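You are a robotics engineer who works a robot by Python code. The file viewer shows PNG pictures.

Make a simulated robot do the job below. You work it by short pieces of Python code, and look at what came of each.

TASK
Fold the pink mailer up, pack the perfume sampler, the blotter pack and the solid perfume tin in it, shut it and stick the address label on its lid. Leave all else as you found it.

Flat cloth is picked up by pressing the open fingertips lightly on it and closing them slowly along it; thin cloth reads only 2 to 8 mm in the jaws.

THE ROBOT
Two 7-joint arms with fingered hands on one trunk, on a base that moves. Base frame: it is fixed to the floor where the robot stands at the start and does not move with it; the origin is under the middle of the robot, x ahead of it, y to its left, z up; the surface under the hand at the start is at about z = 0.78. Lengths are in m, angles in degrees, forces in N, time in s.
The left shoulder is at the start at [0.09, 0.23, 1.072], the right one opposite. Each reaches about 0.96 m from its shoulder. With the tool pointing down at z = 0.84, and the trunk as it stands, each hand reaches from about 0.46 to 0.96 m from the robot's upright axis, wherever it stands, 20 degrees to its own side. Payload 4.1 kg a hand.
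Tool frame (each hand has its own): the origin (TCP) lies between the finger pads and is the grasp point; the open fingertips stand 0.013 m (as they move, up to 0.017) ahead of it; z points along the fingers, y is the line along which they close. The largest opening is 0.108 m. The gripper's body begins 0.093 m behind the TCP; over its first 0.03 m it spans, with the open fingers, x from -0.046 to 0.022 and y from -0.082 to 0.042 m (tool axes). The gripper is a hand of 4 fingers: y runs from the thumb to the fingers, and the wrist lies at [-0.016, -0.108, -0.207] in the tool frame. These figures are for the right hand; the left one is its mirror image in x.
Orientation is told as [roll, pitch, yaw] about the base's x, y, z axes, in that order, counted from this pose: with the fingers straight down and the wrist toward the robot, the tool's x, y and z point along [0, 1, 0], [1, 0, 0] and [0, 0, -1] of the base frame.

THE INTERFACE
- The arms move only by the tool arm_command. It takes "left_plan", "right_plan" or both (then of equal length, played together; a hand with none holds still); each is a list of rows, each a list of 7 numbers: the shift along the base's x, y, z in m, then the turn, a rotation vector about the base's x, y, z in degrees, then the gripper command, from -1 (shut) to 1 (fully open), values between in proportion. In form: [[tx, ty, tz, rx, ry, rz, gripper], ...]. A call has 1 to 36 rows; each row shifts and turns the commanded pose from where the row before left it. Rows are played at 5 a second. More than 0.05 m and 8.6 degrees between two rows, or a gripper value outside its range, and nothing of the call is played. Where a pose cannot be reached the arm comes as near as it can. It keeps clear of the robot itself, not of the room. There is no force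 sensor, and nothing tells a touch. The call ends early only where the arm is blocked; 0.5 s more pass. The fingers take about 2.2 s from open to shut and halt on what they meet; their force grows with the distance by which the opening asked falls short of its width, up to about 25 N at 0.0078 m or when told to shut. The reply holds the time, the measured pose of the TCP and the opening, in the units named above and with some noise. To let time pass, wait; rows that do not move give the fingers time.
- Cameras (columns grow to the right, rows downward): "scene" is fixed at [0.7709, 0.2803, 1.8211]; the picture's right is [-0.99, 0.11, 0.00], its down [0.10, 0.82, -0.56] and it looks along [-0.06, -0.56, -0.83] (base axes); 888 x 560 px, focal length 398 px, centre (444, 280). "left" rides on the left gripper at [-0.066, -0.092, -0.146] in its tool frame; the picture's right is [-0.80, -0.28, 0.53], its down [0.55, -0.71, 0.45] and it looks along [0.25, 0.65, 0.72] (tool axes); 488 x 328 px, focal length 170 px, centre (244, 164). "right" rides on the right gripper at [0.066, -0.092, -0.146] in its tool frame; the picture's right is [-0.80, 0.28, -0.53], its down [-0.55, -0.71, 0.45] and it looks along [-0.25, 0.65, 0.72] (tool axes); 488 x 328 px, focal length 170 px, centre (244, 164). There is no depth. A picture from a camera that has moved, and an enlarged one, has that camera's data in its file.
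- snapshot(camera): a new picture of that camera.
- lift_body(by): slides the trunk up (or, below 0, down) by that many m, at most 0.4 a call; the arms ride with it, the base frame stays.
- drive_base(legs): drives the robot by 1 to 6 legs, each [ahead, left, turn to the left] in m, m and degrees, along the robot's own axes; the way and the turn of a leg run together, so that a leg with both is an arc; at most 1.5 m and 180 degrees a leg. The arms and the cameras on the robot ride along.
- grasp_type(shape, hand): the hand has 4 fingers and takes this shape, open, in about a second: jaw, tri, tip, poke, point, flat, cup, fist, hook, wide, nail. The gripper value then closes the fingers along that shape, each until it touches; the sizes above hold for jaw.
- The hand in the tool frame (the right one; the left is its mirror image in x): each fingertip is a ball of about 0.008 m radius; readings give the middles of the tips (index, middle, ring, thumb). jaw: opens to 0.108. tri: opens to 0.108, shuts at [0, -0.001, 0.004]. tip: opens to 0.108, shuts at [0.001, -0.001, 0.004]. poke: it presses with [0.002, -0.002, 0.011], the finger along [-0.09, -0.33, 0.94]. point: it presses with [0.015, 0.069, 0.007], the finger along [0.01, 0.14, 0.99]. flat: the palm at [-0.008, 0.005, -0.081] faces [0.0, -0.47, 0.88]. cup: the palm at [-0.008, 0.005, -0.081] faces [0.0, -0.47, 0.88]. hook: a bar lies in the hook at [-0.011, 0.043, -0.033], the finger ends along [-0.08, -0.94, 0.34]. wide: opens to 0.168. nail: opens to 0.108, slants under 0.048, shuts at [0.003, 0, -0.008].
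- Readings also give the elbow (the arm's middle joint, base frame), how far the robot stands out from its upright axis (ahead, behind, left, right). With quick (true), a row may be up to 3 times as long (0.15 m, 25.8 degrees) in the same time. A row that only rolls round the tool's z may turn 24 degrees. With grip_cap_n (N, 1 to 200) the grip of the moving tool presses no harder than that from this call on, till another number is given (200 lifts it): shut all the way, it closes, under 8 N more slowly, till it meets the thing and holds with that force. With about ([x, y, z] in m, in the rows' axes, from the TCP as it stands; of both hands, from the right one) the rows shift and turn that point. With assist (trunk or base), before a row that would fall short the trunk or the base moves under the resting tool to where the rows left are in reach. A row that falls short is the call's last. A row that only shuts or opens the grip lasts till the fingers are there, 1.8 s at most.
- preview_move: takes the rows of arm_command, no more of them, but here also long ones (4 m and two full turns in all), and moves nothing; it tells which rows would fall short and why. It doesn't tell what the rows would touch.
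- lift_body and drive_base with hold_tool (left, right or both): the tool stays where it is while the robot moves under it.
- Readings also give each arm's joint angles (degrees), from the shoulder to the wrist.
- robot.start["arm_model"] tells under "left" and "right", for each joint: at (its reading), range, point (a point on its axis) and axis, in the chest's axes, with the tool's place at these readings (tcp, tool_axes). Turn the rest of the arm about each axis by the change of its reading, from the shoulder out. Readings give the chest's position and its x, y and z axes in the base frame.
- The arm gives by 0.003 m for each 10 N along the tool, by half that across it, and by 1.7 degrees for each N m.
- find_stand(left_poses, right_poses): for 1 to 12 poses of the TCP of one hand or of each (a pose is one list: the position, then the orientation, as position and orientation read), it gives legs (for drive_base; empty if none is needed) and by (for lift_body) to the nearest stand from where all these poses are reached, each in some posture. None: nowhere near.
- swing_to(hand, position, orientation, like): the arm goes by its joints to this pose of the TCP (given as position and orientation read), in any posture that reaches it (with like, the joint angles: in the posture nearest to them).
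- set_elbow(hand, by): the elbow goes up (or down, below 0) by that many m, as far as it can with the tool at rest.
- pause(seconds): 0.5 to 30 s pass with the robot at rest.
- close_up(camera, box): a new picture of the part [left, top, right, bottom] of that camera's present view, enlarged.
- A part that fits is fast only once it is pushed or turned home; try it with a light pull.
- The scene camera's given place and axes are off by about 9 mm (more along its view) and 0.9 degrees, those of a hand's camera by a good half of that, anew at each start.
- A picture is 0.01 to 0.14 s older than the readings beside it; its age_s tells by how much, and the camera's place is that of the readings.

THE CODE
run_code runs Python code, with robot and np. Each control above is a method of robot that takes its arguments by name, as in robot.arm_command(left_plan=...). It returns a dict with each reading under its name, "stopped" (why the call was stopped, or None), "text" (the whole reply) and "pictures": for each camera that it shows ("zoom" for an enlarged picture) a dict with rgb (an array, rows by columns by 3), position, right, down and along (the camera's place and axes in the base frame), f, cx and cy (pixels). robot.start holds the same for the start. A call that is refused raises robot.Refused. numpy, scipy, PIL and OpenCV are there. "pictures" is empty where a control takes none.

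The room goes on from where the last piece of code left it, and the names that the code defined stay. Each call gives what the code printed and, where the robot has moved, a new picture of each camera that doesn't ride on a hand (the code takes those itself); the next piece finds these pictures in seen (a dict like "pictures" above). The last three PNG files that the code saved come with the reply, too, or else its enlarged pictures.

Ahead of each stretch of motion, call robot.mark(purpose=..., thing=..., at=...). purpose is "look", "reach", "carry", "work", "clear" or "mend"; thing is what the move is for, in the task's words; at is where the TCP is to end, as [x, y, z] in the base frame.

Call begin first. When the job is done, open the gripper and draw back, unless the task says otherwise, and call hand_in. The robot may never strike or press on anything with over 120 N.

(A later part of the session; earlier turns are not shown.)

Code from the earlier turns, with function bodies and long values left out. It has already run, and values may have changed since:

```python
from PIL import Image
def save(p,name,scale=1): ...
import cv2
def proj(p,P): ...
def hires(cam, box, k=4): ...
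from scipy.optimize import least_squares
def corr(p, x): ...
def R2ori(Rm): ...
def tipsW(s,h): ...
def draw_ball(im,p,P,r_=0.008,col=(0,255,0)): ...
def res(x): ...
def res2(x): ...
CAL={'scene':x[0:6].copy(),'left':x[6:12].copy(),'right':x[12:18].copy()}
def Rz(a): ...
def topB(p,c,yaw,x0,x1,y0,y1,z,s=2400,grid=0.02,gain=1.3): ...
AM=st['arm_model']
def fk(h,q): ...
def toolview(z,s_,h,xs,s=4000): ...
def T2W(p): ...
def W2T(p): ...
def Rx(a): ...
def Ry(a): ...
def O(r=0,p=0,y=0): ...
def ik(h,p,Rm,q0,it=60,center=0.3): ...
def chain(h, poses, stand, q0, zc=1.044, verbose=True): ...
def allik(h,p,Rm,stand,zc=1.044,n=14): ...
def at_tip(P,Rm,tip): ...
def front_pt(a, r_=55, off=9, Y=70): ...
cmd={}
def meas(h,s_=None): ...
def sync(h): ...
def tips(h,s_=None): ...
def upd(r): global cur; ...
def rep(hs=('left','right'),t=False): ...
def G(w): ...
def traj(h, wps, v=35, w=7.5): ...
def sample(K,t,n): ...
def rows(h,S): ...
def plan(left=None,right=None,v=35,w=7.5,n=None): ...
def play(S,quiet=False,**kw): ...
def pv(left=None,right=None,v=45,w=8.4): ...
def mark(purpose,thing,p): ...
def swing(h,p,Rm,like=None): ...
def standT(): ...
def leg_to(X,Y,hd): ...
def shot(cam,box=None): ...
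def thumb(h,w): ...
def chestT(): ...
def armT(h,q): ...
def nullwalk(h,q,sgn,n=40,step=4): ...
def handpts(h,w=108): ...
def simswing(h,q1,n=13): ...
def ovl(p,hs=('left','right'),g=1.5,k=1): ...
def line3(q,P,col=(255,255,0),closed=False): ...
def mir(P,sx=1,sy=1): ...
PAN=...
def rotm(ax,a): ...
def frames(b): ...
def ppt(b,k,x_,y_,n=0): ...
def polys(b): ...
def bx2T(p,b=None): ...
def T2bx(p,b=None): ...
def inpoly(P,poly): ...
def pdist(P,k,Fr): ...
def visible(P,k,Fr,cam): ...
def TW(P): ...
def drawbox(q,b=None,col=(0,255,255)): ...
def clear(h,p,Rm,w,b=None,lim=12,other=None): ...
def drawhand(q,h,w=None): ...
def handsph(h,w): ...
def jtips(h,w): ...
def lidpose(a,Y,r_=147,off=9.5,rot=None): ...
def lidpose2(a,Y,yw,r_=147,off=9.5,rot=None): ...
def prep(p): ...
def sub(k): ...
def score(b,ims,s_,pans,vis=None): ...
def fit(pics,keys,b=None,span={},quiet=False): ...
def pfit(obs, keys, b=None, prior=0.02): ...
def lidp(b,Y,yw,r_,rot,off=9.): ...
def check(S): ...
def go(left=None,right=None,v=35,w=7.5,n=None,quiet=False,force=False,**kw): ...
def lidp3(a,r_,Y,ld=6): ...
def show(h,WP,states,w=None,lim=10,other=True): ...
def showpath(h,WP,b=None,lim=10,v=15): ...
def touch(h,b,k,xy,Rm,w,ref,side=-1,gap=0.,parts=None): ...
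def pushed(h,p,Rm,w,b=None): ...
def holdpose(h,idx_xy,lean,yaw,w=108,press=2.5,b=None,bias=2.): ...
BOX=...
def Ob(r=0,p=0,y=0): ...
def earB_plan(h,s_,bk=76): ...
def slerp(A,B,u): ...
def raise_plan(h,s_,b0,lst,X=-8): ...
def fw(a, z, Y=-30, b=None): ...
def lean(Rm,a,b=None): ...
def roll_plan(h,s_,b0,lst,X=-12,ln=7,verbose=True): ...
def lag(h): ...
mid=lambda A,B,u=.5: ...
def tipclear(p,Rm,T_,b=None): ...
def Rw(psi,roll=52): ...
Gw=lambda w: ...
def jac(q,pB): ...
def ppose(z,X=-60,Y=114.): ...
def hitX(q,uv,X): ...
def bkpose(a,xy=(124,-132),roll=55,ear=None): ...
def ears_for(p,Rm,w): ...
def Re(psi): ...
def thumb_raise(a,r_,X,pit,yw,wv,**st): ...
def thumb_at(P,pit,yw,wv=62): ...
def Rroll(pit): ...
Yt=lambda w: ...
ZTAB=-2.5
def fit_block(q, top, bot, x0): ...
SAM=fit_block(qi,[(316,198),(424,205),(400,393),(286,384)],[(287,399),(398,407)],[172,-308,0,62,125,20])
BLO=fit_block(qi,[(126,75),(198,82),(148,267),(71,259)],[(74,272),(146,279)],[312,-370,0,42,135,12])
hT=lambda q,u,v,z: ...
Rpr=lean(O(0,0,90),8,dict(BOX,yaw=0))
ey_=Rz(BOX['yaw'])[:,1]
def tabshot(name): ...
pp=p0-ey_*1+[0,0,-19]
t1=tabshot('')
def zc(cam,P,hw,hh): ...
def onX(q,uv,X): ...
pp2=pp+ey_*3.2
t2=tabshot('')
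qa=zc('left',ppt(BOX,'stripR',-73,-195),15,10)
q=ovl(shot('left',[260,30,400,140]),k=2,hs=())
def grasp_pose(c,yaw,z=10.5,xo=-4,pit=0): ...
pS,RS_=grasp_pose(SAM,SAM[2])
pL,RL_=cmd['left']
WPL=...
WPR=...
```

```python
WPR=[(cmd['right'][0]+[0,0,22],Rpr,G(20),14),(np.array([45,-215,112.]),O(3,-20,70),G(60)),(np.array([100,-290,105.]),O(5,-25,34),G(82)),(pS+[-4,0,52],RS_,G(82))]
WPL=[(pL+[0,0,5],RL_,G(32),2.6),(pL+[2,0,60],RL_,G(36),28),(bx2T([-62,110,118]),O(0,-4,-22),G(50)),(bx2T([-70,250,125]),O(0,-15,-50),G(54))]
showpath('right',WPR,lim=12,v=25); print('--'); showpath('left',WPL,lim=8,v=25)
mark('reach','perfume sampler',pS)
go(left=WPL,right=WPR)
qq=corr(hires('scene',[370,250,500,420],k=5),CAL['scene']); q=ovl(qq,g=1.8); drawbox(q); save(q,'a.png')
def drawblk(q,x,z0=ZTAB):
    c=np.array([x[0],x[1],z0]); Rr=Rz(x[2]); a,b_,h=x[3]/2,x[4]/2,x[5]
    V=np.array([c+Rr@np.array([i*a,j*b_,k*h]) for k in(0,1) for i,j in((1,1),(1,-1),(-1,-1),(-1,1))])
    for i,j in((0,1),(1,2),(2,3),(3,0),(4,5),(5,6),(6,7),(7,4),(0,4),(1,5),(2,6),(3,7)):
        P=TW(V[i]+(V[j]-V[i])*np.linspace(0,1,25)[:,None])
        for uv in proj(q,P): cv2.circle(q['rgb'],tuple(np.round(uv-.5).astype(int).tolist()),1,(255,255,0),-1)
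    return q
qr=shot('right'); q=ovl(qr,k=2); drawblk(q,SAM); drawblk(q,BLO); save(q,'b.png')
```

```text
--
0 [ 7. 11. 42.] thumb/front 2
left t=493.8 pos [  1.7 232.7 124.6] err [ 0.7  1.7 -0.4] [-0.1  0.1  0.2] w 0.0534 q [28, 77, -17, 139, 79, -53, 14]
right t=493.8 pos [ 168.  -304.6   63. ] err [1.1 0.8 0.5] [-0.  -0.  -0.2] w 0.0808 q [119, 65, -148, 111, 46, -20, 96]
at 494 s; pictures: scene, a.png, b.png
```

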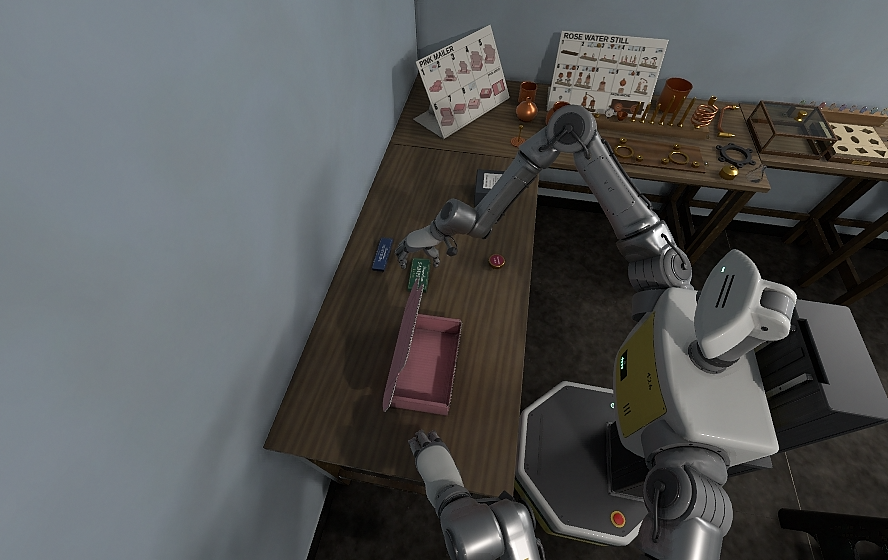

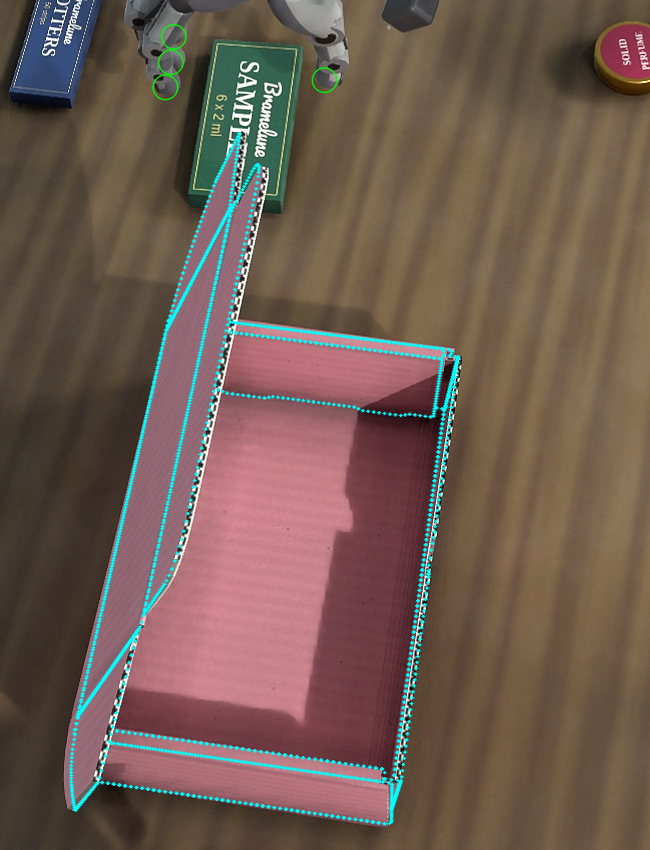

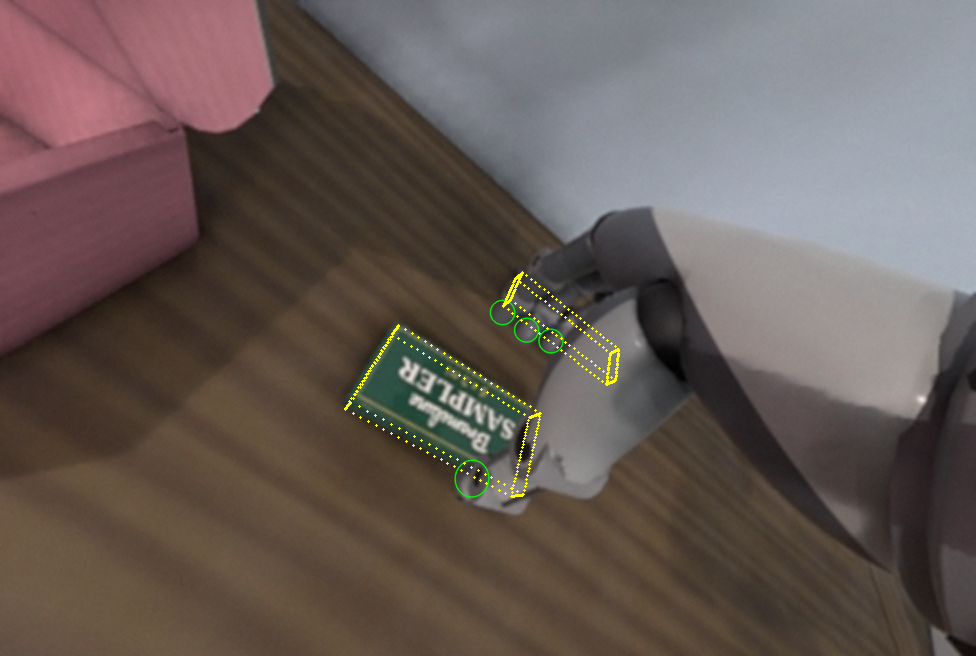

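```python
upd(robot.set_elbow(hand='right',by=-0.2)); rep(('right',))
go(right=[(pS+[0,0,22],RS_,G(80),25),(pS,RS_,G(76),10)],v=20)
print(np.round(tips('right'),1))
go(right=[(pS,RS_,G(48))],n=1,grip_cap_n=12)
rep(('right',),t=True)
qr=shot('right'); q=ovl(qr,k=2); drawblk(q,SAM); save(q,'b.png')
def item_clear(p,Rm,dims,off,b=None):
    b=b or BOX; Fr=frames(b); g=np.array([[i*dims[1]/2,j*dims[0]/2,k*dims[2]/2] for i in np.linspace(-1,1,9) for j in np.linspace(-1,1,5) for k in(-1,1)])+off
    P=p+g@Rm.T; return ', '.join('%s %.0f'%(k,d) for k,d in((k,pdist(P,k,Fr).min()) for k in PAN if k!='base') if d<14)
Rb=Ob(0,0,0); pPl=bx2T([-6,-33,12.5])+Rb[:,0]*4
WPC=[(pS+[-4,0,40],RS_,G(48),18),(np.array([95,-285,102.]),O(0,-6,8),G(48)),(bx2T([-30,-170,108]),Ob(0,-8,3),G(48)),(bx2T([-24,-45,104]),Ob(0,-6,0),G(48)),(bx2T([-12,-30,62]),Ob(0,-2,0),G(48),20),(pPl+[0,0,14],Rb,G(48),18),(pPl,Rb,G(48),7)]
for i,(p_,R_,g_) in enumerate(plan(right=WPC,v=20)['right']):
    c=clear('right',p_,R_,60,BOX,12); d=item_clear(p_,R_,SAM[3:],[-4,0,6])
    if c or d: print(i,np.round(T2bx(p_)),c,'|',d)
print(check(plan(right=WPC)))
```

```text
right t=495.8 pos [ 168.1 -305.6   61.8] err [ 1.2 -0.2 -0.7] [ 0.1  0.1 -0.2] w 0.0808 q [66, 73, -68, 112, 57, -60, 58]
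right t=497.5 pos [ 171.4 -305.6   10.2] err [ 0.5 -0.3 -0.3] [ 0.   0.  -0.2] w 0.0748 q [61, 70, -69, 110, 51, -56, 60]
[[ 216.  -292.2    6.4]
 [ 216.9 -310.7    7. ]
 [ 221.3 -327.6   10.3]
 [ 126.8 -315.4    7.4]]
right t=498.8 pos [ 171.4 -305.8   10.2] err [ 0.6 -0.5 -0.3] [ 0.   0.  -0.2] w 0.0529 q [61, 70, -69, 110, 51, -56, 60]
right t=498.8 pos [ 171.4 -305.8   10.2] err [ 0.6 -0.5 -0.3] [ 0.   0.  -0.2] w 0.0529 q [61, 70, -69, 110, 51, -56, 60]
   tips [[204.0, -293.1, 6.3], [207.9, -311.6, 5.6], [208.9, -329.5, 10.1], [136.8, -313.4, 6.6]] tool [[9.3, 33.7, 3.9], [-9.5, 35.7, 4.6], [-27.4, 34.8, 0.1], [-3.9, -35.2, 3.6]]
18 [-22. -42.  96.]  | stripR 13, innerR 13
19 [-17. -36.  78.]  | stripR 13, innerR 13
23 [ -6. -29.  19.] index/base 8, index/TABLE 10 | 
24 [ -6. -29.  12.] index/base 2, index/TABLE 3 | 
True
at 499 s; pictures: scene, b.png
```

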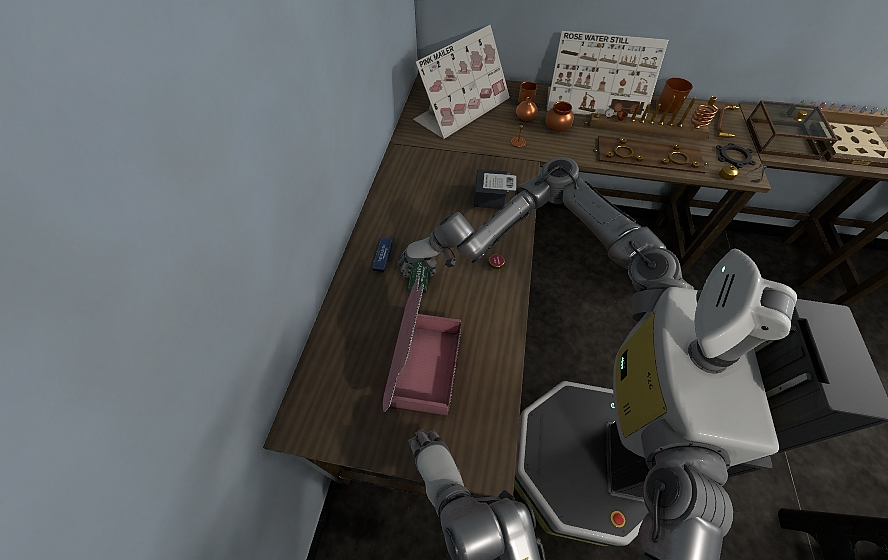

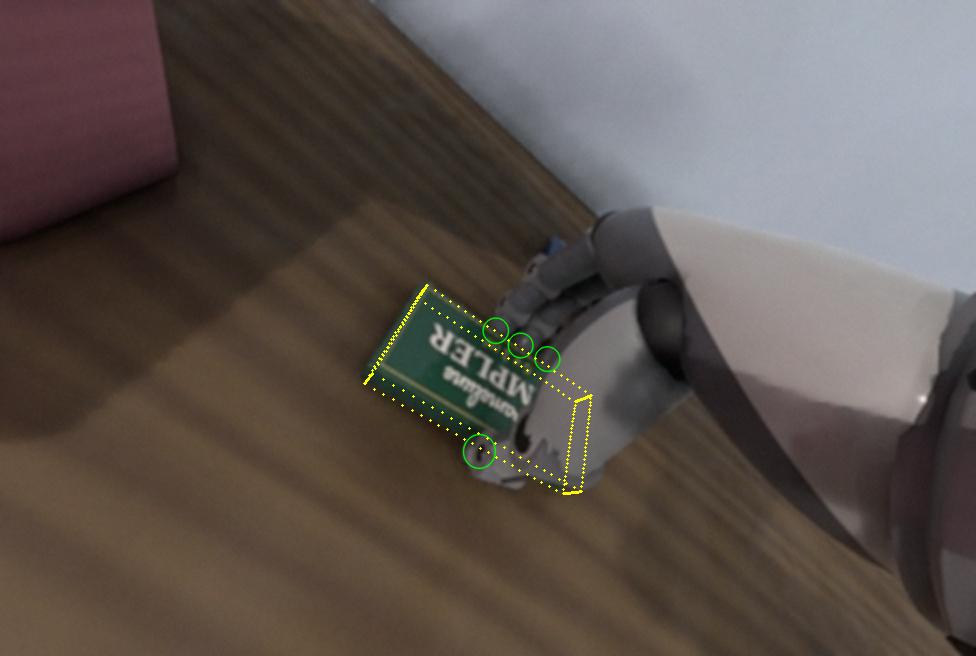

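```python
mark('carry','perfume sampler',pPl)
go(right=WPC[:4],v=32)
p_,R_=meas('right'); c=p_+R_@np.array([-4,0,12.7]); SB=np.r_[c[:2],BOX['yaw'],SAM[3:]]
qq=corr(hires('scene',[370,270,500,420],k=5),CAL['scene']); q=ovl(qq,g=1.8); drawbox(q); drawblk(q,SB,c[2]); save(q,'a.png')
qr=shot('right'); q=ovl(qr,k=2); drawbox(q); save(q,'b.png')
```

```text
right t=502.1 pos [ 64.  -62.5 103.6] err [ 1.9 -1.2 -0.4] [-0.3 -0.2 -0.2] w 0.0453 q [76, 48, -70, 132, 43, -94, 94]
at 502 s; pictures: scene, a.png, b.png
```

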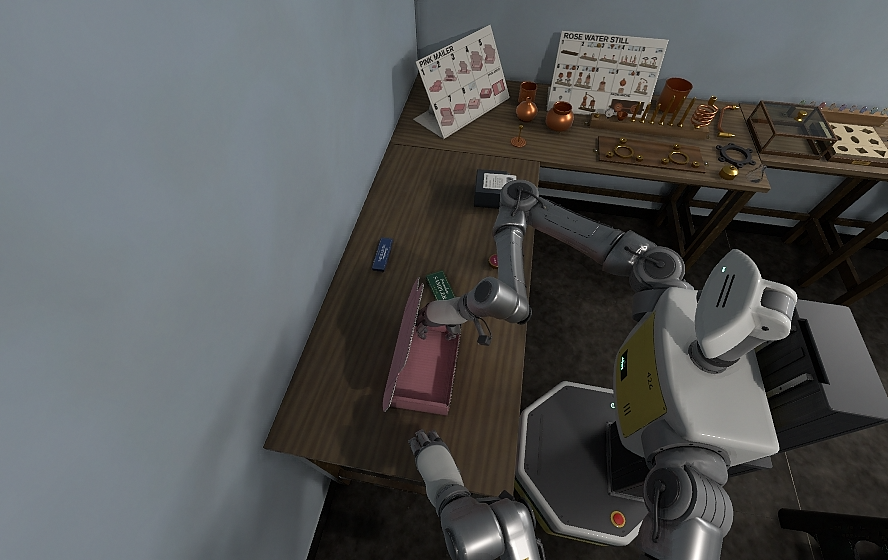

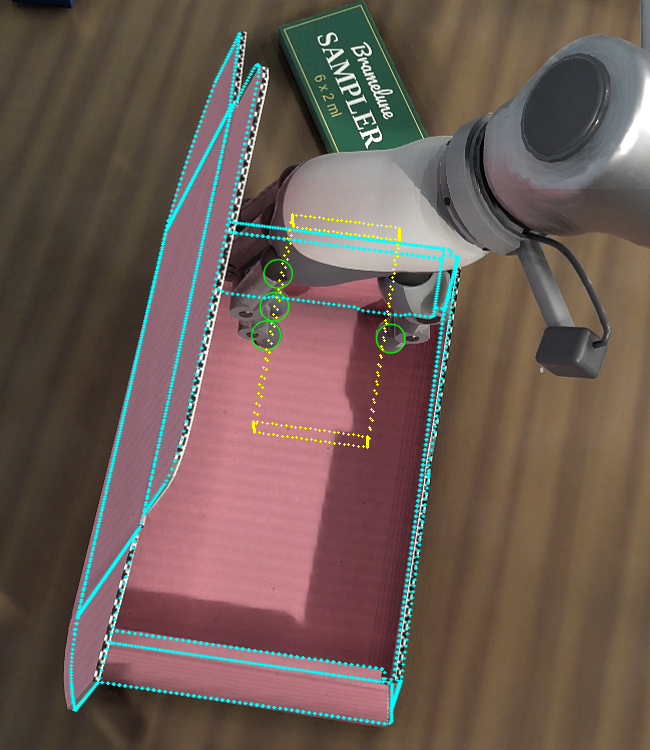

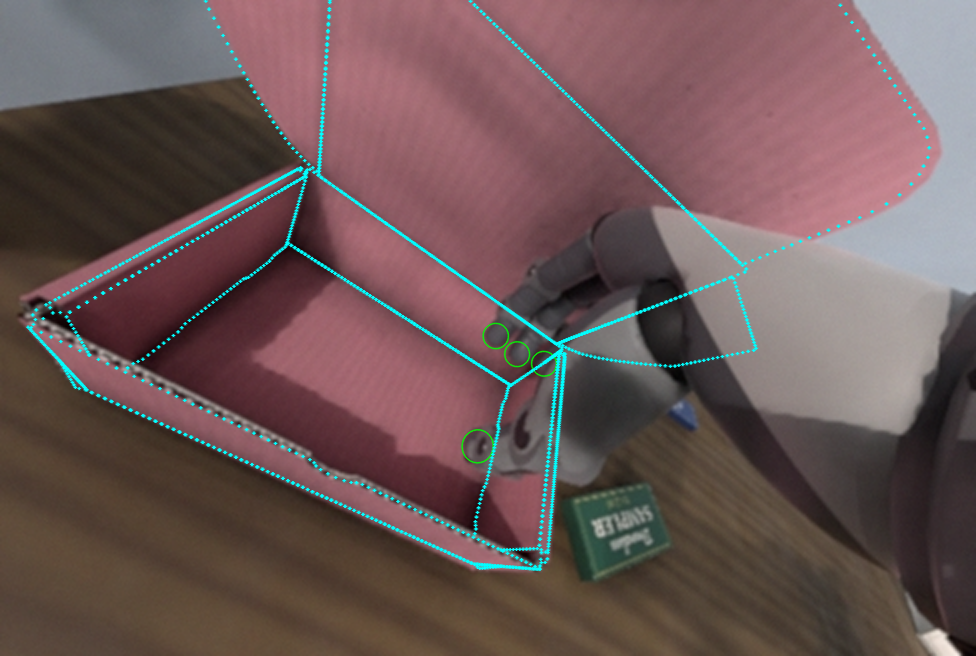

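```python
qs=shot('scene',[405,255,477,303]); save(ovl(qs,hs=(),g=1.8),'a.png')
qr=shot('right',[265,225,365,295]); save(ovl(qr,hs=(),g=1.8,k=2),'b.png'); rep(t=True)
```

```text
left t=502.1 pos [  1.9 231.7 124.2] err [ 0.9  0.7 -0.8] [-0.1  0.1  0.2] w 0.0534 q [28, 76, -17, 139, 79, -53, 15]
   tips [[16.6, 200.0, 128.7], [32.1, 211.1, 129.2], [45.4, 224.3, 132.9], [-16.7, 259.2, 112.2]] tool [[-9.2, 33.7, 4.4], [9.7, 35.3, 4.3], [28.4, 34.8, 0.3], [3.5, -35.0, 3.0]]
right t=502.1 pos [ 64.  -62.5 103.6] err [ 1.9 -1.2 -0.4] [-0.3 -0.2 -0.2] w 0.0453 q [76, 48, -70, 132, 43, -94, 94]
   tips [[96.1, -53.1, 103.5], [95.7, -70.8, 102.1], [97.2, -87.5, 107.4], [32.6, -67.0, 96.7]] tool [[7.8, 32.3, 3.6], [-9.8, 30.9, 4.9], [-26.6, 32.2, -0.2], [-3.0, -32.1, 3.5]]
at 502 s; pictures: a.png, b.png
```

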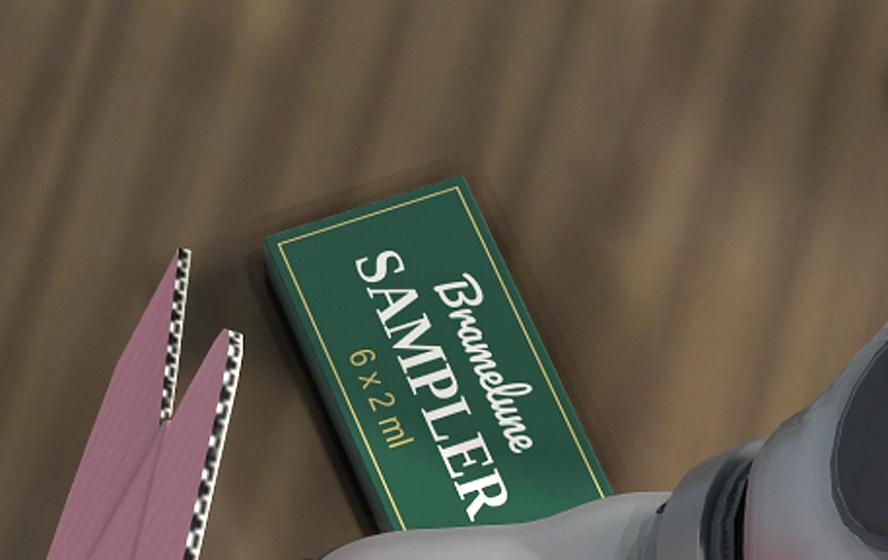

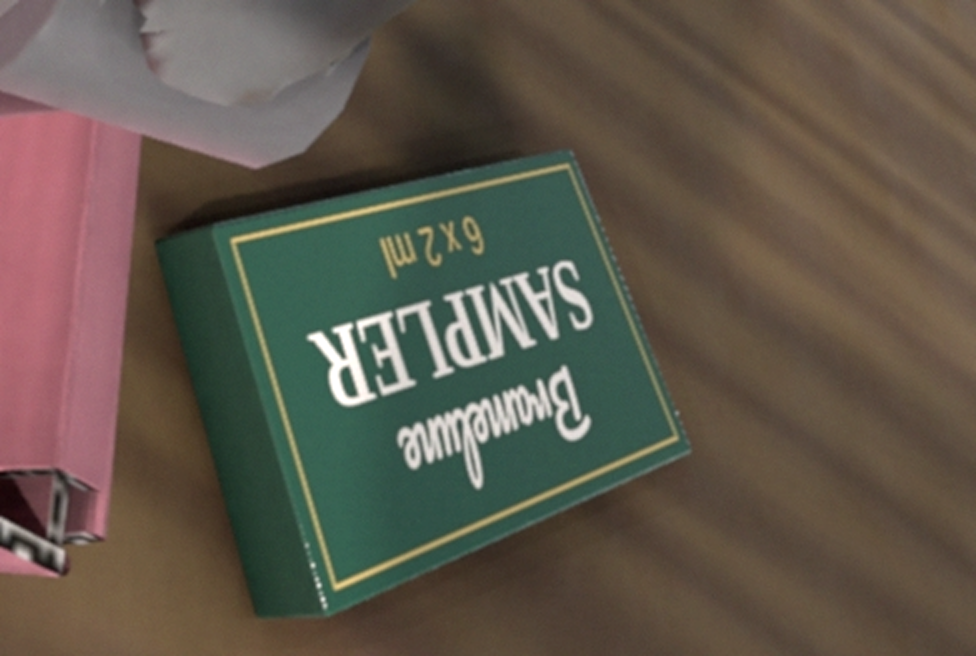

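```python
def blk_pts(x,z0):
    c=np.array([x[0],x[1],z0]); Rr=Rz(x[2]); a,b_,h=x[3]/2,x[4]/2,x[5]
    return np.array([c+Rr@np.array(l) for l in [(a,-b_,h),(-a,-b_,h),(-a,b_,h),(a,b_,h),(a,b_,0),(-a,b_,0)]])
uvh=np.array([(572,150),(690,452),(327,614),(213,226),(157,242),(258,616)])/2
SAM2=fit_block(qr,[tuple(u) for u in uvh[:4]],[tuple(u) for u in uvh[4:]],[85,-260,35,58,121,14])
def res(x):
    P=TW(blk_pts(x,x[6])); return np.r_[((proj(qr,P)-uvh)/qr['f']*400).ravel(),((proj(qs,P[:2])-[(265,238),(464,176)])/qs['f']*1200).ravel()]
s_=least_squares(res,np.r_[SAM2,ZTAB]); print(np.round(s_.x,1),np.round(s_.fun,1))
print(hT(qs,265,238,13),hT(qs,464,176,13))
```

```text
[  94.8 -270.6   32.3   57.7  120.    15. ] res px 0.6
[  94.1 -269.6   32.2   57.5  119.7   15.    -1.5] [-0.1  0.6  0.4  0.1 -0.2  0.   0.2  0.1 -0.2 -0.2  0.1  0.1 -0.4  0.3
 -0.5  0.2]
[ 150.06319865 -305.75666146   13.        ] [ 101.25946315 -336.24465939   13.        ]
at 502 s; pictures: none, as the robot has not moved
```

```python
SAM=np.array([94.5,-270,32.3,57.5,120,15])
pS,RS_=grasp_pose(SAM,SAM[2],z=8.5,xo=-5)
WP=[(np.array([62,-170,108.]),O(0,-5,14),G(66)),(pS+[-6,8,70],O(0,-1,29),G(78)),(pS+[0,0,22],RS_,G(78),25),(pS,RS_,G(76),9)]
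showpath('right',WP,lim=12,v=25)
mark('mend','perfume sampler',pS)
go(right=WP)
print(np.round(tips('right'),1))
go(right=[(pS,RS_,G(0))],n=1,grip_cap_n=22)
rep(('right',),t=True)
go(right=[(pS+[0,0,24],RS_,G(0),8)])
rep(('right',),t=True)
qr=shot('right',[150,110,350,270]); q=ovl(qr,k=2); drawblk(q,SAM,ZTAB+24); save(q,'b.png')
qs=shot('scene',[395,235,495,305]); save(ovl(qs,hs=(),g=1.8),'a.png')
```

```text
11 [  92. -266.    8.] index/TABLE -1
right t=504.7 pos [  93.5 -267.     8.9] err [ 1.6 -1.2  0.4] [-0.1 -0.3 -0.3] w 0.0762 q [58, 77, -68, 122, 60, -46, 38]
[[ 126.  -235.3    4.5]
 [ 137.2 -251.6    5.4]
 [ 147.1 -266.     9.8]
 [  58.5 -294.8    6.9]]
right t=505.8 pos [  93.4 -266.5    8.9] err [ 1.6 -0.8  0.4] [ 0.1 -0.3 -0.3] w 0.0588 q [58, 77, -68, 122, 60, -46, 38]
right t=505.8 pos [  93.4 -266.5    8.9] err [ 1.6 -0.8  0.4] [ 0.1 -0.3 -0.3] w 0.0588 q [58, 77, -68, 122, 60, -46, 38]
   tips [[121.2, -238.9, 4.8], [128.1, -256.3, 5.4], [135.9, -273.0, 8.8], [63.1, -289.5, 5.8]] tool [[8.7, 38.2, 4.3], [-9.7, 34.8, 3.7], [-28.0, 32.6, 0.3], [-3.4, -37.9, 2.9]]
right t=506.9 pos [  92.  -265.7   30.8] err [ 0.2  0.1 -1.7] [ 0.   0.  -0.4] w 0.0492 q [60, 78, -67, 124, 63, -48, 37]
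right t=506.9 pos [  92.  -265.7   30.8] err [ 0.2  0.1 -1.7] [ 0.   0.  -0.4] w 0.0492 q [60, 78, -67, 124, 63, -48, 37]
   tips [[115.5, -240.4, 26.8], [125.6, -256.4, 26.7], [135.5, -271.5, 31.1], [65.2, -285.6, 28.1]] tool [[9.0, 33.3, 4.0], [-9.9, 33.4, 4.1], [-28.0, 33.8, -0.3], [-2.8, -33.3, 2.7]]
at 507 s; pictures: scene, b.png, a.png
```

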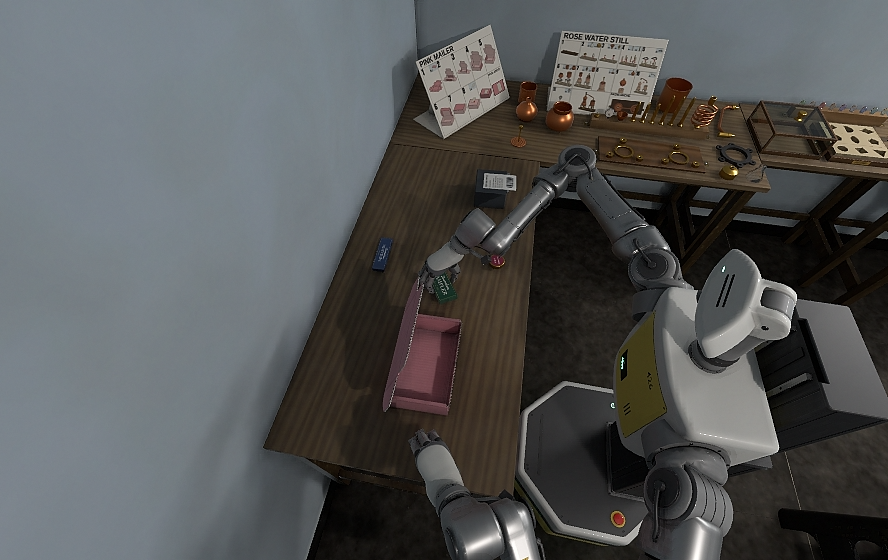

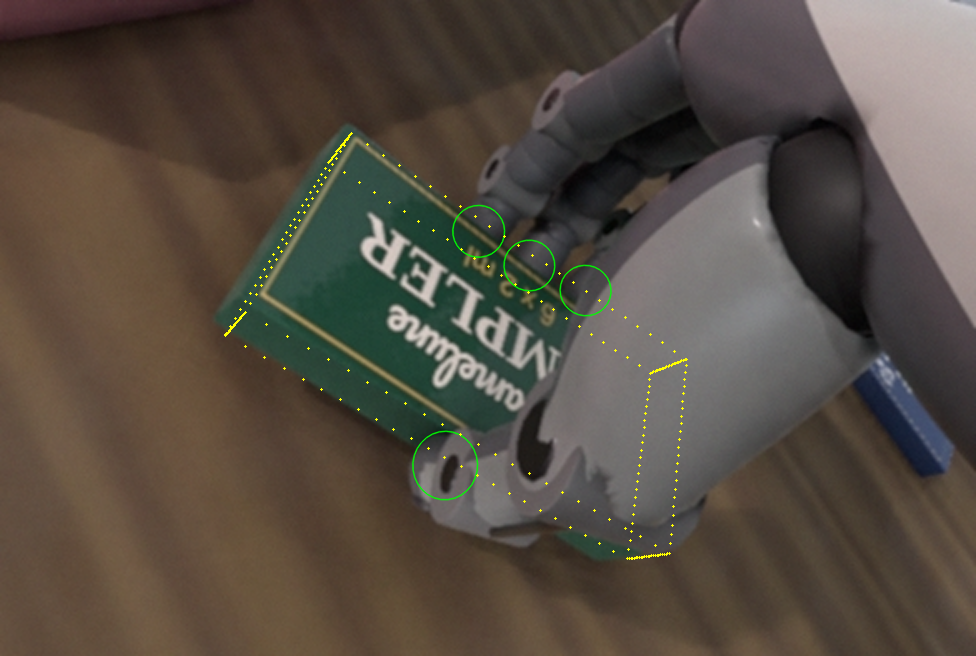

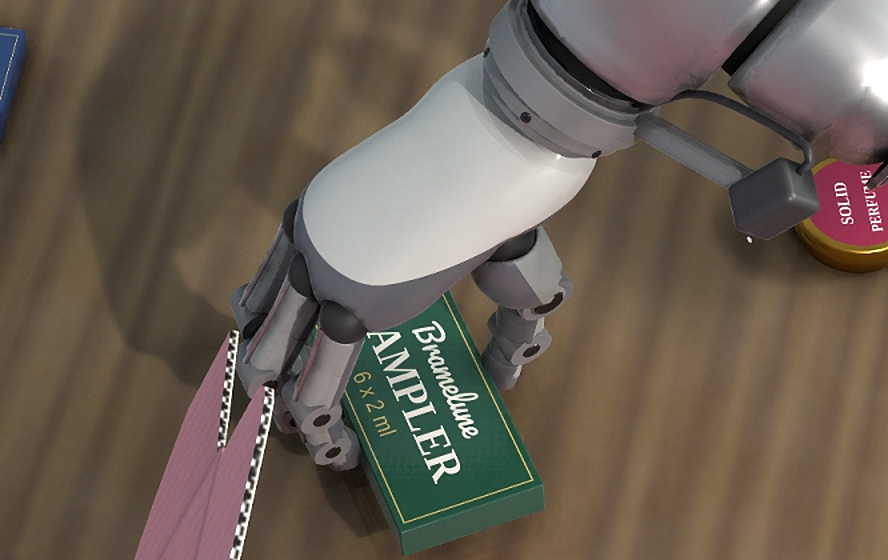

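```python
def fit6(obs,dims,x0):
    def r_(x):
        Rr=Rz(x[3])@Ry(x[4])@Rx(x[5]); e=[]
        for q_,sg,uv in obs:
            P=TW((x[:3]+Rr@(np.array(sg)*np.array(dims)/2))[None])[0]; e.append((proj(q_,P)-uv)/q_['f']*np.linalg.norm(P-q_['position'])*1000)
        return np.concatenate(e)
    s_=least_squares(r_,x0); print(np.round(s_.x,1),np.round(np.linalg.norm(s_.fun.reshape(-1,2),axis=1),1)); return s_.x
h=lambda u,v:(u/2,v/2)
x=fit6([(qr,(1,1,1),h(350,123)),(qr,(-1,1,1),h(245,298)),(qr,(-1,1,-1),h(215,322)),(qr,(-1,-1,-1),h(597,560)),(qs,(1,1,1),(400,530)),(qs,(-1,1,1),(543,483)),(qs,(1,1,-1),(402,555)),(qs,(-1,1,-1),(543,512))],SAM[3:],[94,-270,28,32,0,0])
Rr=Rz(x[3])@Ry(x[4])@Rx(x[5]); print('tips in item frame',np.round((tips('right')-x[:3])@Rr,1))
```

```text
[  91.7 -268.1   28.3   32.1   -0.     6.2] [1.  1.  0.2 0.2 0.9 0.4 0.7 1.4]
tips in item frame [[ 34.8  10.6  -2.6]
 [ 34.9  -8.2  -0.7]
 [ 35.2 -25.7   5.6]
 [-31.8  -0.8  -0.1]]
at 507 s; pictures: none, as the robot has not moved
```

```python
p_,R_=meas('right'); offS=R_.T@(x[:3]-p_); print(np.round(offS,1))
mark('carry','perfume sampler',pPl)
go(right=[(np.array([80,-250,70.]),O(-2,-2,22),G(0),20),(bx2T([-26,-200,108]),Ob(-4,-5,8),G(0),22)])
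rep(('right',),t=True)
qr=shot('right',[150,110,350,270]); q=ovl(qr,k=2); save(q,'b.png')
qs=shot('scene',[395,245,495,315]); save(ovl(qs,hs=(),g=1.8),'a.png')
```

```text
[-1.9 -1.5  2.5]
right t=508.4 pos [  67.2 -215.4  107.6] err [-0.8  0.8 -0.4] [ 0.1  0.  -0. ] w 0.049 q [67, 74, -65, 137, 48, -75, 73]
right t=508.4 pos [  67.2 -215.4  107.6] err [-0.8  0.8 -0.4] [ 0.1  0.  -0. ] w 0.049 q [67, 74, -65, 137, 48, -75, 73]
   tips [[98.5, -200.5, 105.9], [102.1, -219.0, 107.1], [105.4, -236.4, 112.7], [33.2, -224.9, 101.7]] tool [[9.0, 33.3, 4.0], [-9.9, 33.4, 4.1], [-28.0, 33.8, -0.3], [-2.7, -35.6, 3.0]]
at 508 s; pictures: scene, b.png, a.png
```

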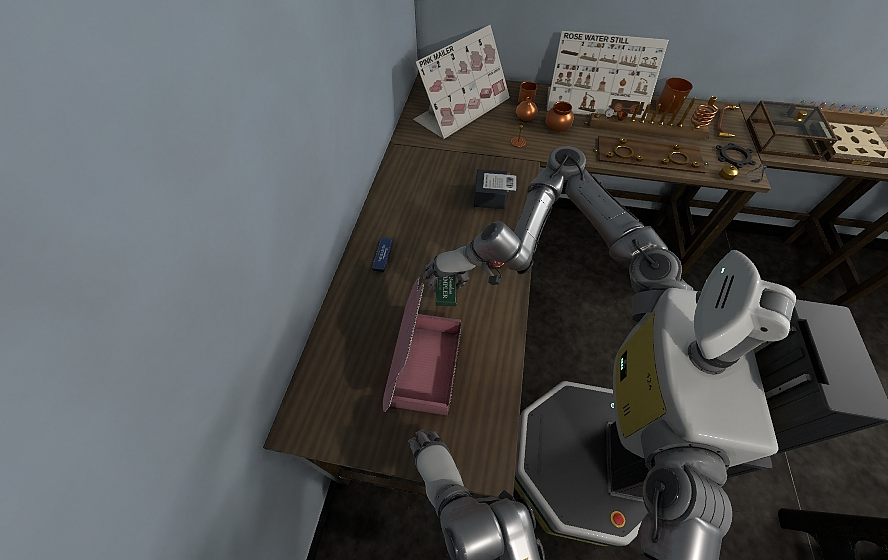

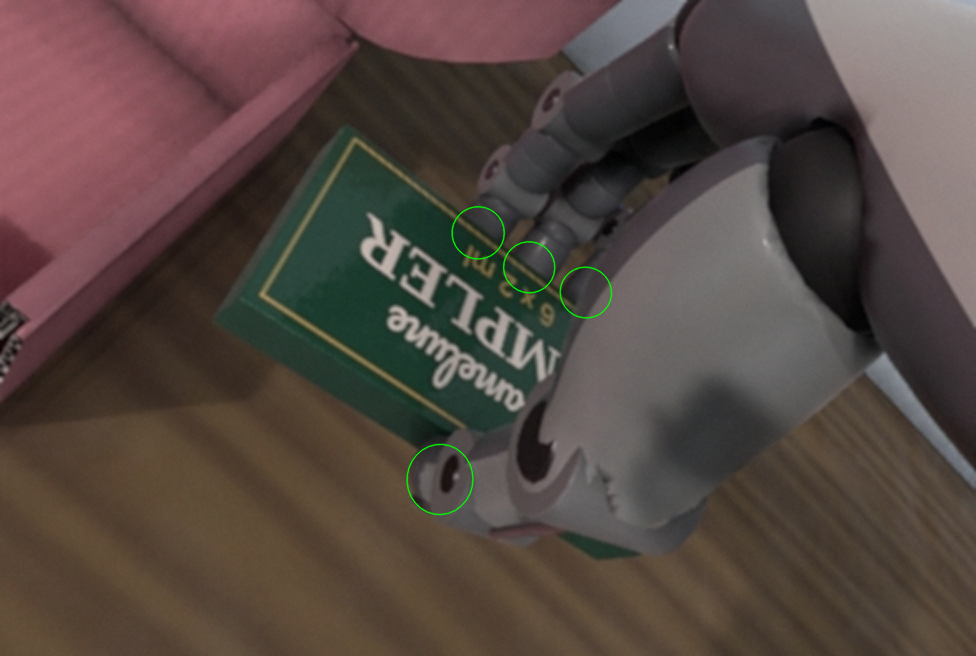

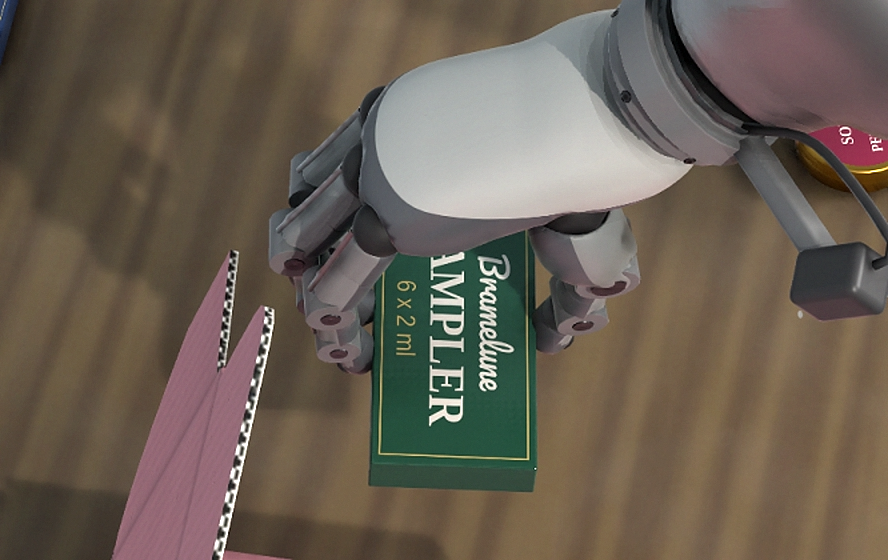

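```python
Rb=Ob(-2,0,0); pPl=bx2T([-5,-30,11.3])
WPC=[(bx2T([-25,-60,107]),Ob(-4,-6,0),G(0),28),(bx2T([-20,-31,88]),Ob(-4,-4,0),G(0),22),(bx2T([-9,-30,50]),Ob(-4,-1,0),G(0),20),(pPl+[0,0,12],Ob(-3,0,0),G(0),16),(pPl,Rb,G(0),6)]
for i,(p_,R_,g_) in enumerate(plan(right=WPC,v=20)['right']):
    c=clear('right',p_,R_,60,BOX,10); d=item_clear(p_,R_@Ry(-6),SAM[3:],offS)
    if c or d: print(i,np.round(T2bx(p_)),c,'|',d)
mark('carry','perfume sampler',pPl)
go(right=WPC)
qr=shot('right'); q=ovl(qr,k=2); drawbox(q); save(q,'b.png')
```

```text
11 [ -5. -30.  17.] index/base 6, index/TABLE 7 | 
12 [ -5. -30.  11.] index/base 0, index/TABLE 2 | 
right t=511.5 pos [ 80.1 -46.4  13.8] err [-0.2 -1.1  2.5] [-0.2 -0.4 -0.1] w 0.0483 q [71, 42, -76, 123, 40, -90, 92]
at 511 s; pictures: scene, b.png
```

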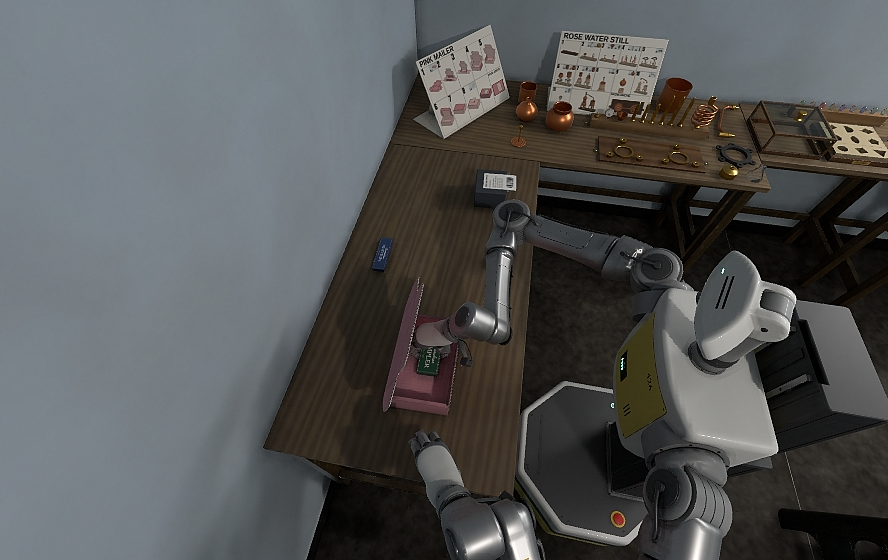

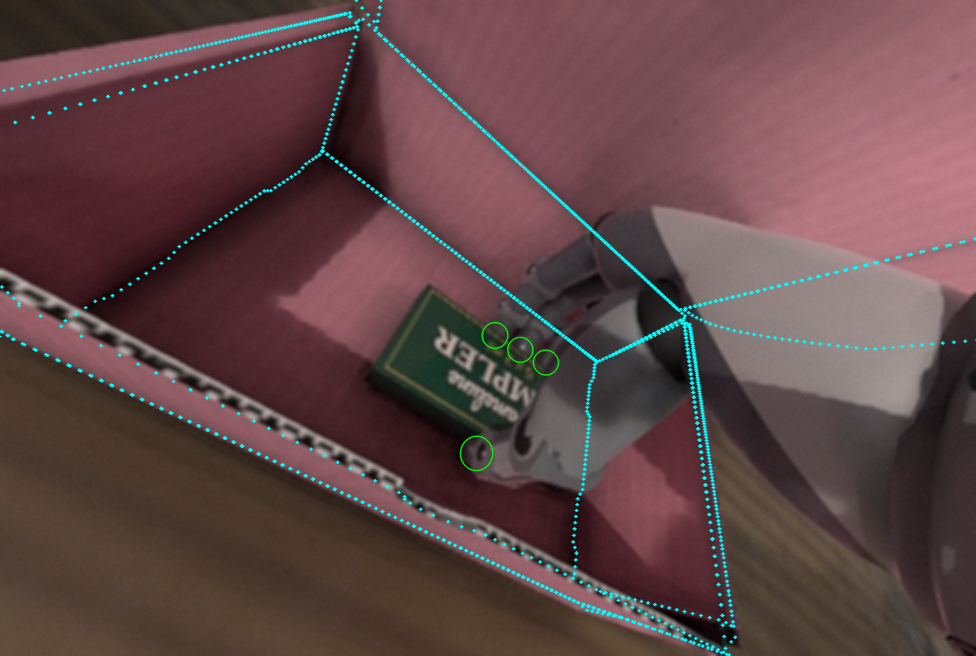

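```python
mark('clear','perfume sampler',bx2T([-22,-40,105]))
go(right=[(pPl+[0,0,2.5],Rb,G(70))],n=1)
pB,RB_=grasp_pose(BLO,BLO[2],z=8.5,xo=-4)
WP=[(bx2T([-7,-30,45]),Ob(-1,-1,0),G(70),22),(bx2T([-22,-45,100]),Ob(0,-6,0),G(66)),(bx2T([-26,-205,108]),Ob(0,-8,4),G(60)),(np.array([170,-335,95.]),O(0,-6,4),G(60)),(pB+[-6,0,45],RB_,G(60))]
showpath('right',WP,lim=9,v=25)
mark('reach','blotter pack',pB)
go(right=WP,v=40)
qr=shot('right',[130,120,330,280]); q=ovl(qr,k=2); drawblk(q,BLO); save(q,'b.png')
qq=corr(hires('scene',[370,270,500,420],k=5),CAL['scene']); q=ovl(qq,g=1.8); drawbox(q); save(q,'a.png')
```

```text
right t=512.2 pos [ 80.1 -46.6  13.7] err [-0.1 -1.3 -0.1] [-0.3 -0.2 -0. ] w 0.0552 q [71, 42, -76, 123, 40, -90, 92]
right t=516.0 pos [ 302.  -368.5   53.3] err [-1.5 -3.4 -0.2] [-0.   0.4  0.1] w 0.0605 q [71, 59, -67, 76, 68, -56, 35]
at 516 s; pictures: scene, b.png, a.png
```

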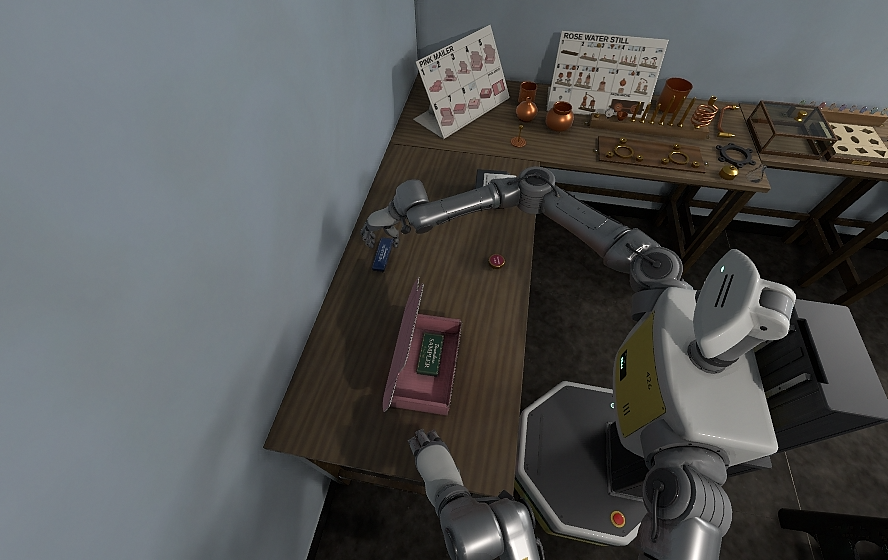

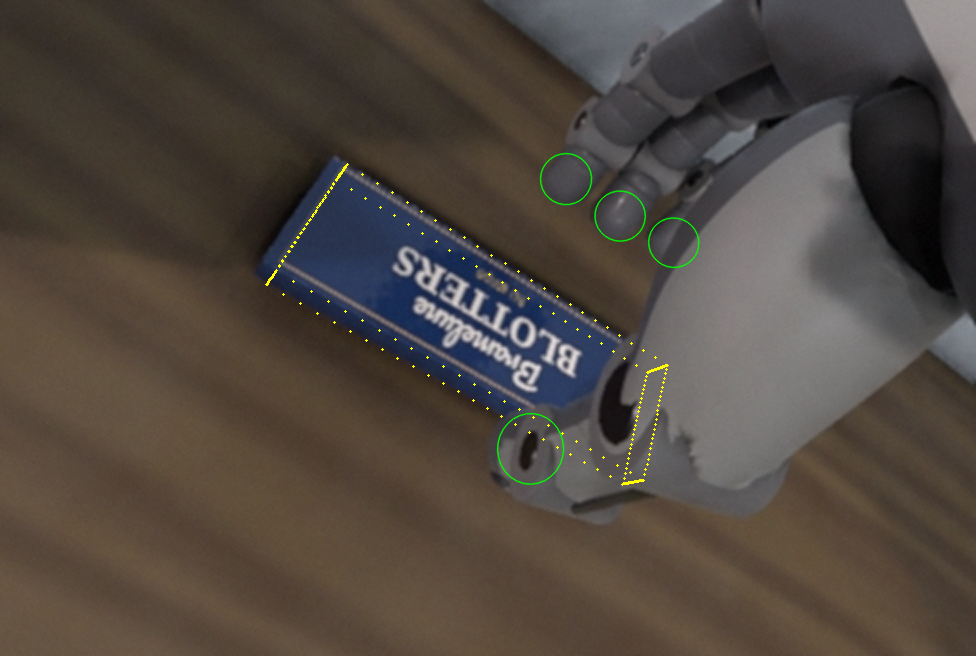

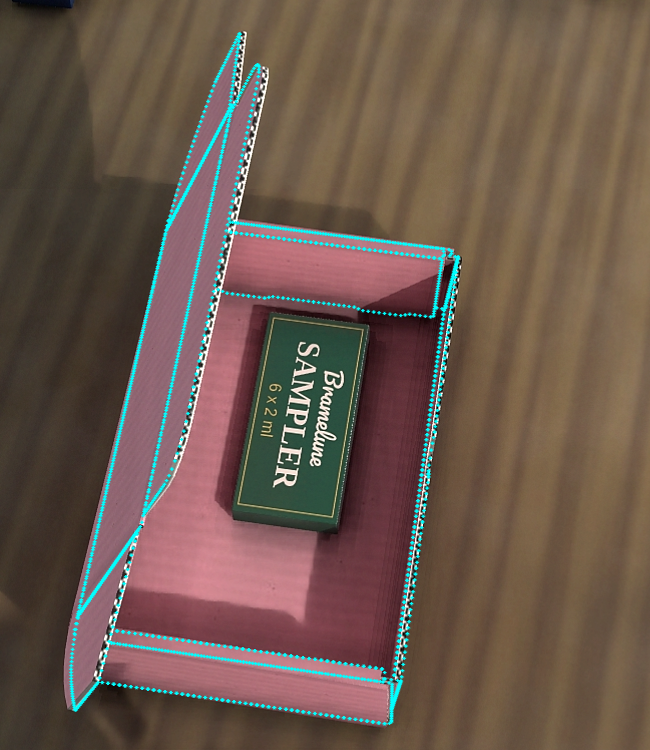

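```python
RB_=O(4,0,BLO[2]); pB=np.array([310.5,-363.5,9.2])
go(right=[(pB+[0,0,18],RB_,G(58),22),(pB,RB_,G(54),9)])
print(np.round(tips('right'),1))
go(right=[(pB,RB_,G(0))],n=1,grip_cap_n=22)
rep(('right',),t=True)
mark('carry','blotter pack',bx2T([-6,-26,27]))
go(right=[(pB+[-3,0,28],RB_,G(0),9)])
rep(('right',),t=True)
qr=shot('right',[150,110,350,270]); q=ovl(qr,k=2); save(q,'b.png')
qs=shot('scene',[340,215,430,275]); save(ovl(qs,hs=(),g=1.8),'a.png')
```

```text
right t=517.1 pos [ 310.5 -363.9   10.4] err [-0.  -0.4  1.2] [-0.2 -0.1 -0.4] w 0.054 q [67, 56, -67, 72, 70, -50, 34]
[[ 345.5 -353.1    6.7]
 [ 344.8 -372.3    5.8]
 [ 348.7 -389.8    7.3]
 [ 276.9 -368.     7.3]]
right t=518.4 pos [ 311.4 -363.2   12.4] err [0.9 0.3 3.2] [-0.2 -0.2 -0.4] w 0.037 q [67, 56, -67, 72, 69, -50, 34]
right t=518.4 pos [ 311.4 -363.2   12.4] err [0.9 0.3 3.2] [-0.2 -0.2 -0.4] w 0.037 q [67, 56, -67, 72, 69, -50, 34]
   tips [[335.5, -352.3, 8.3], [336.0, -371.3, 6.7], [338.0, -390.0, 8.8], [281.8, -367.8, 8.7]] tool [[9.5, 24.6, 4.8], [-9.6, 24.1, 5.2], [-28.2, 25.3, 1.8], [-3.4, -29.8, 3.4]]
right t=519.7 pos [ 306.8 -365.    35.5] err [-0.7 -1.5 -1.7] [-0.   0.1 -0.4] w 0.0303 q [69, 58, -66, 74, 70, -52, 34]
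right t=519.7 pos [ 306.8 -365.    35.5] err [-0.7 -1.5 -1.7] [-0.   0.1 -0.4] w 0.0303 q [69, 58, -66, 74, 70, -52, 34]
   tips [[328.8, -354.4, 31.6], [331.1, -373.2, 30.0], [331.1, -391.9, 34.3], [279.9, -367.8, 32.5]] tool [[9.2, 22.5, 4.5], [-9.7, 23.9, 4.8], [-28.1, 23.0, -0.8], [-1.8, -27.0, 2.9]]
at 520 s; pictures: scene, b.png, a.png
```

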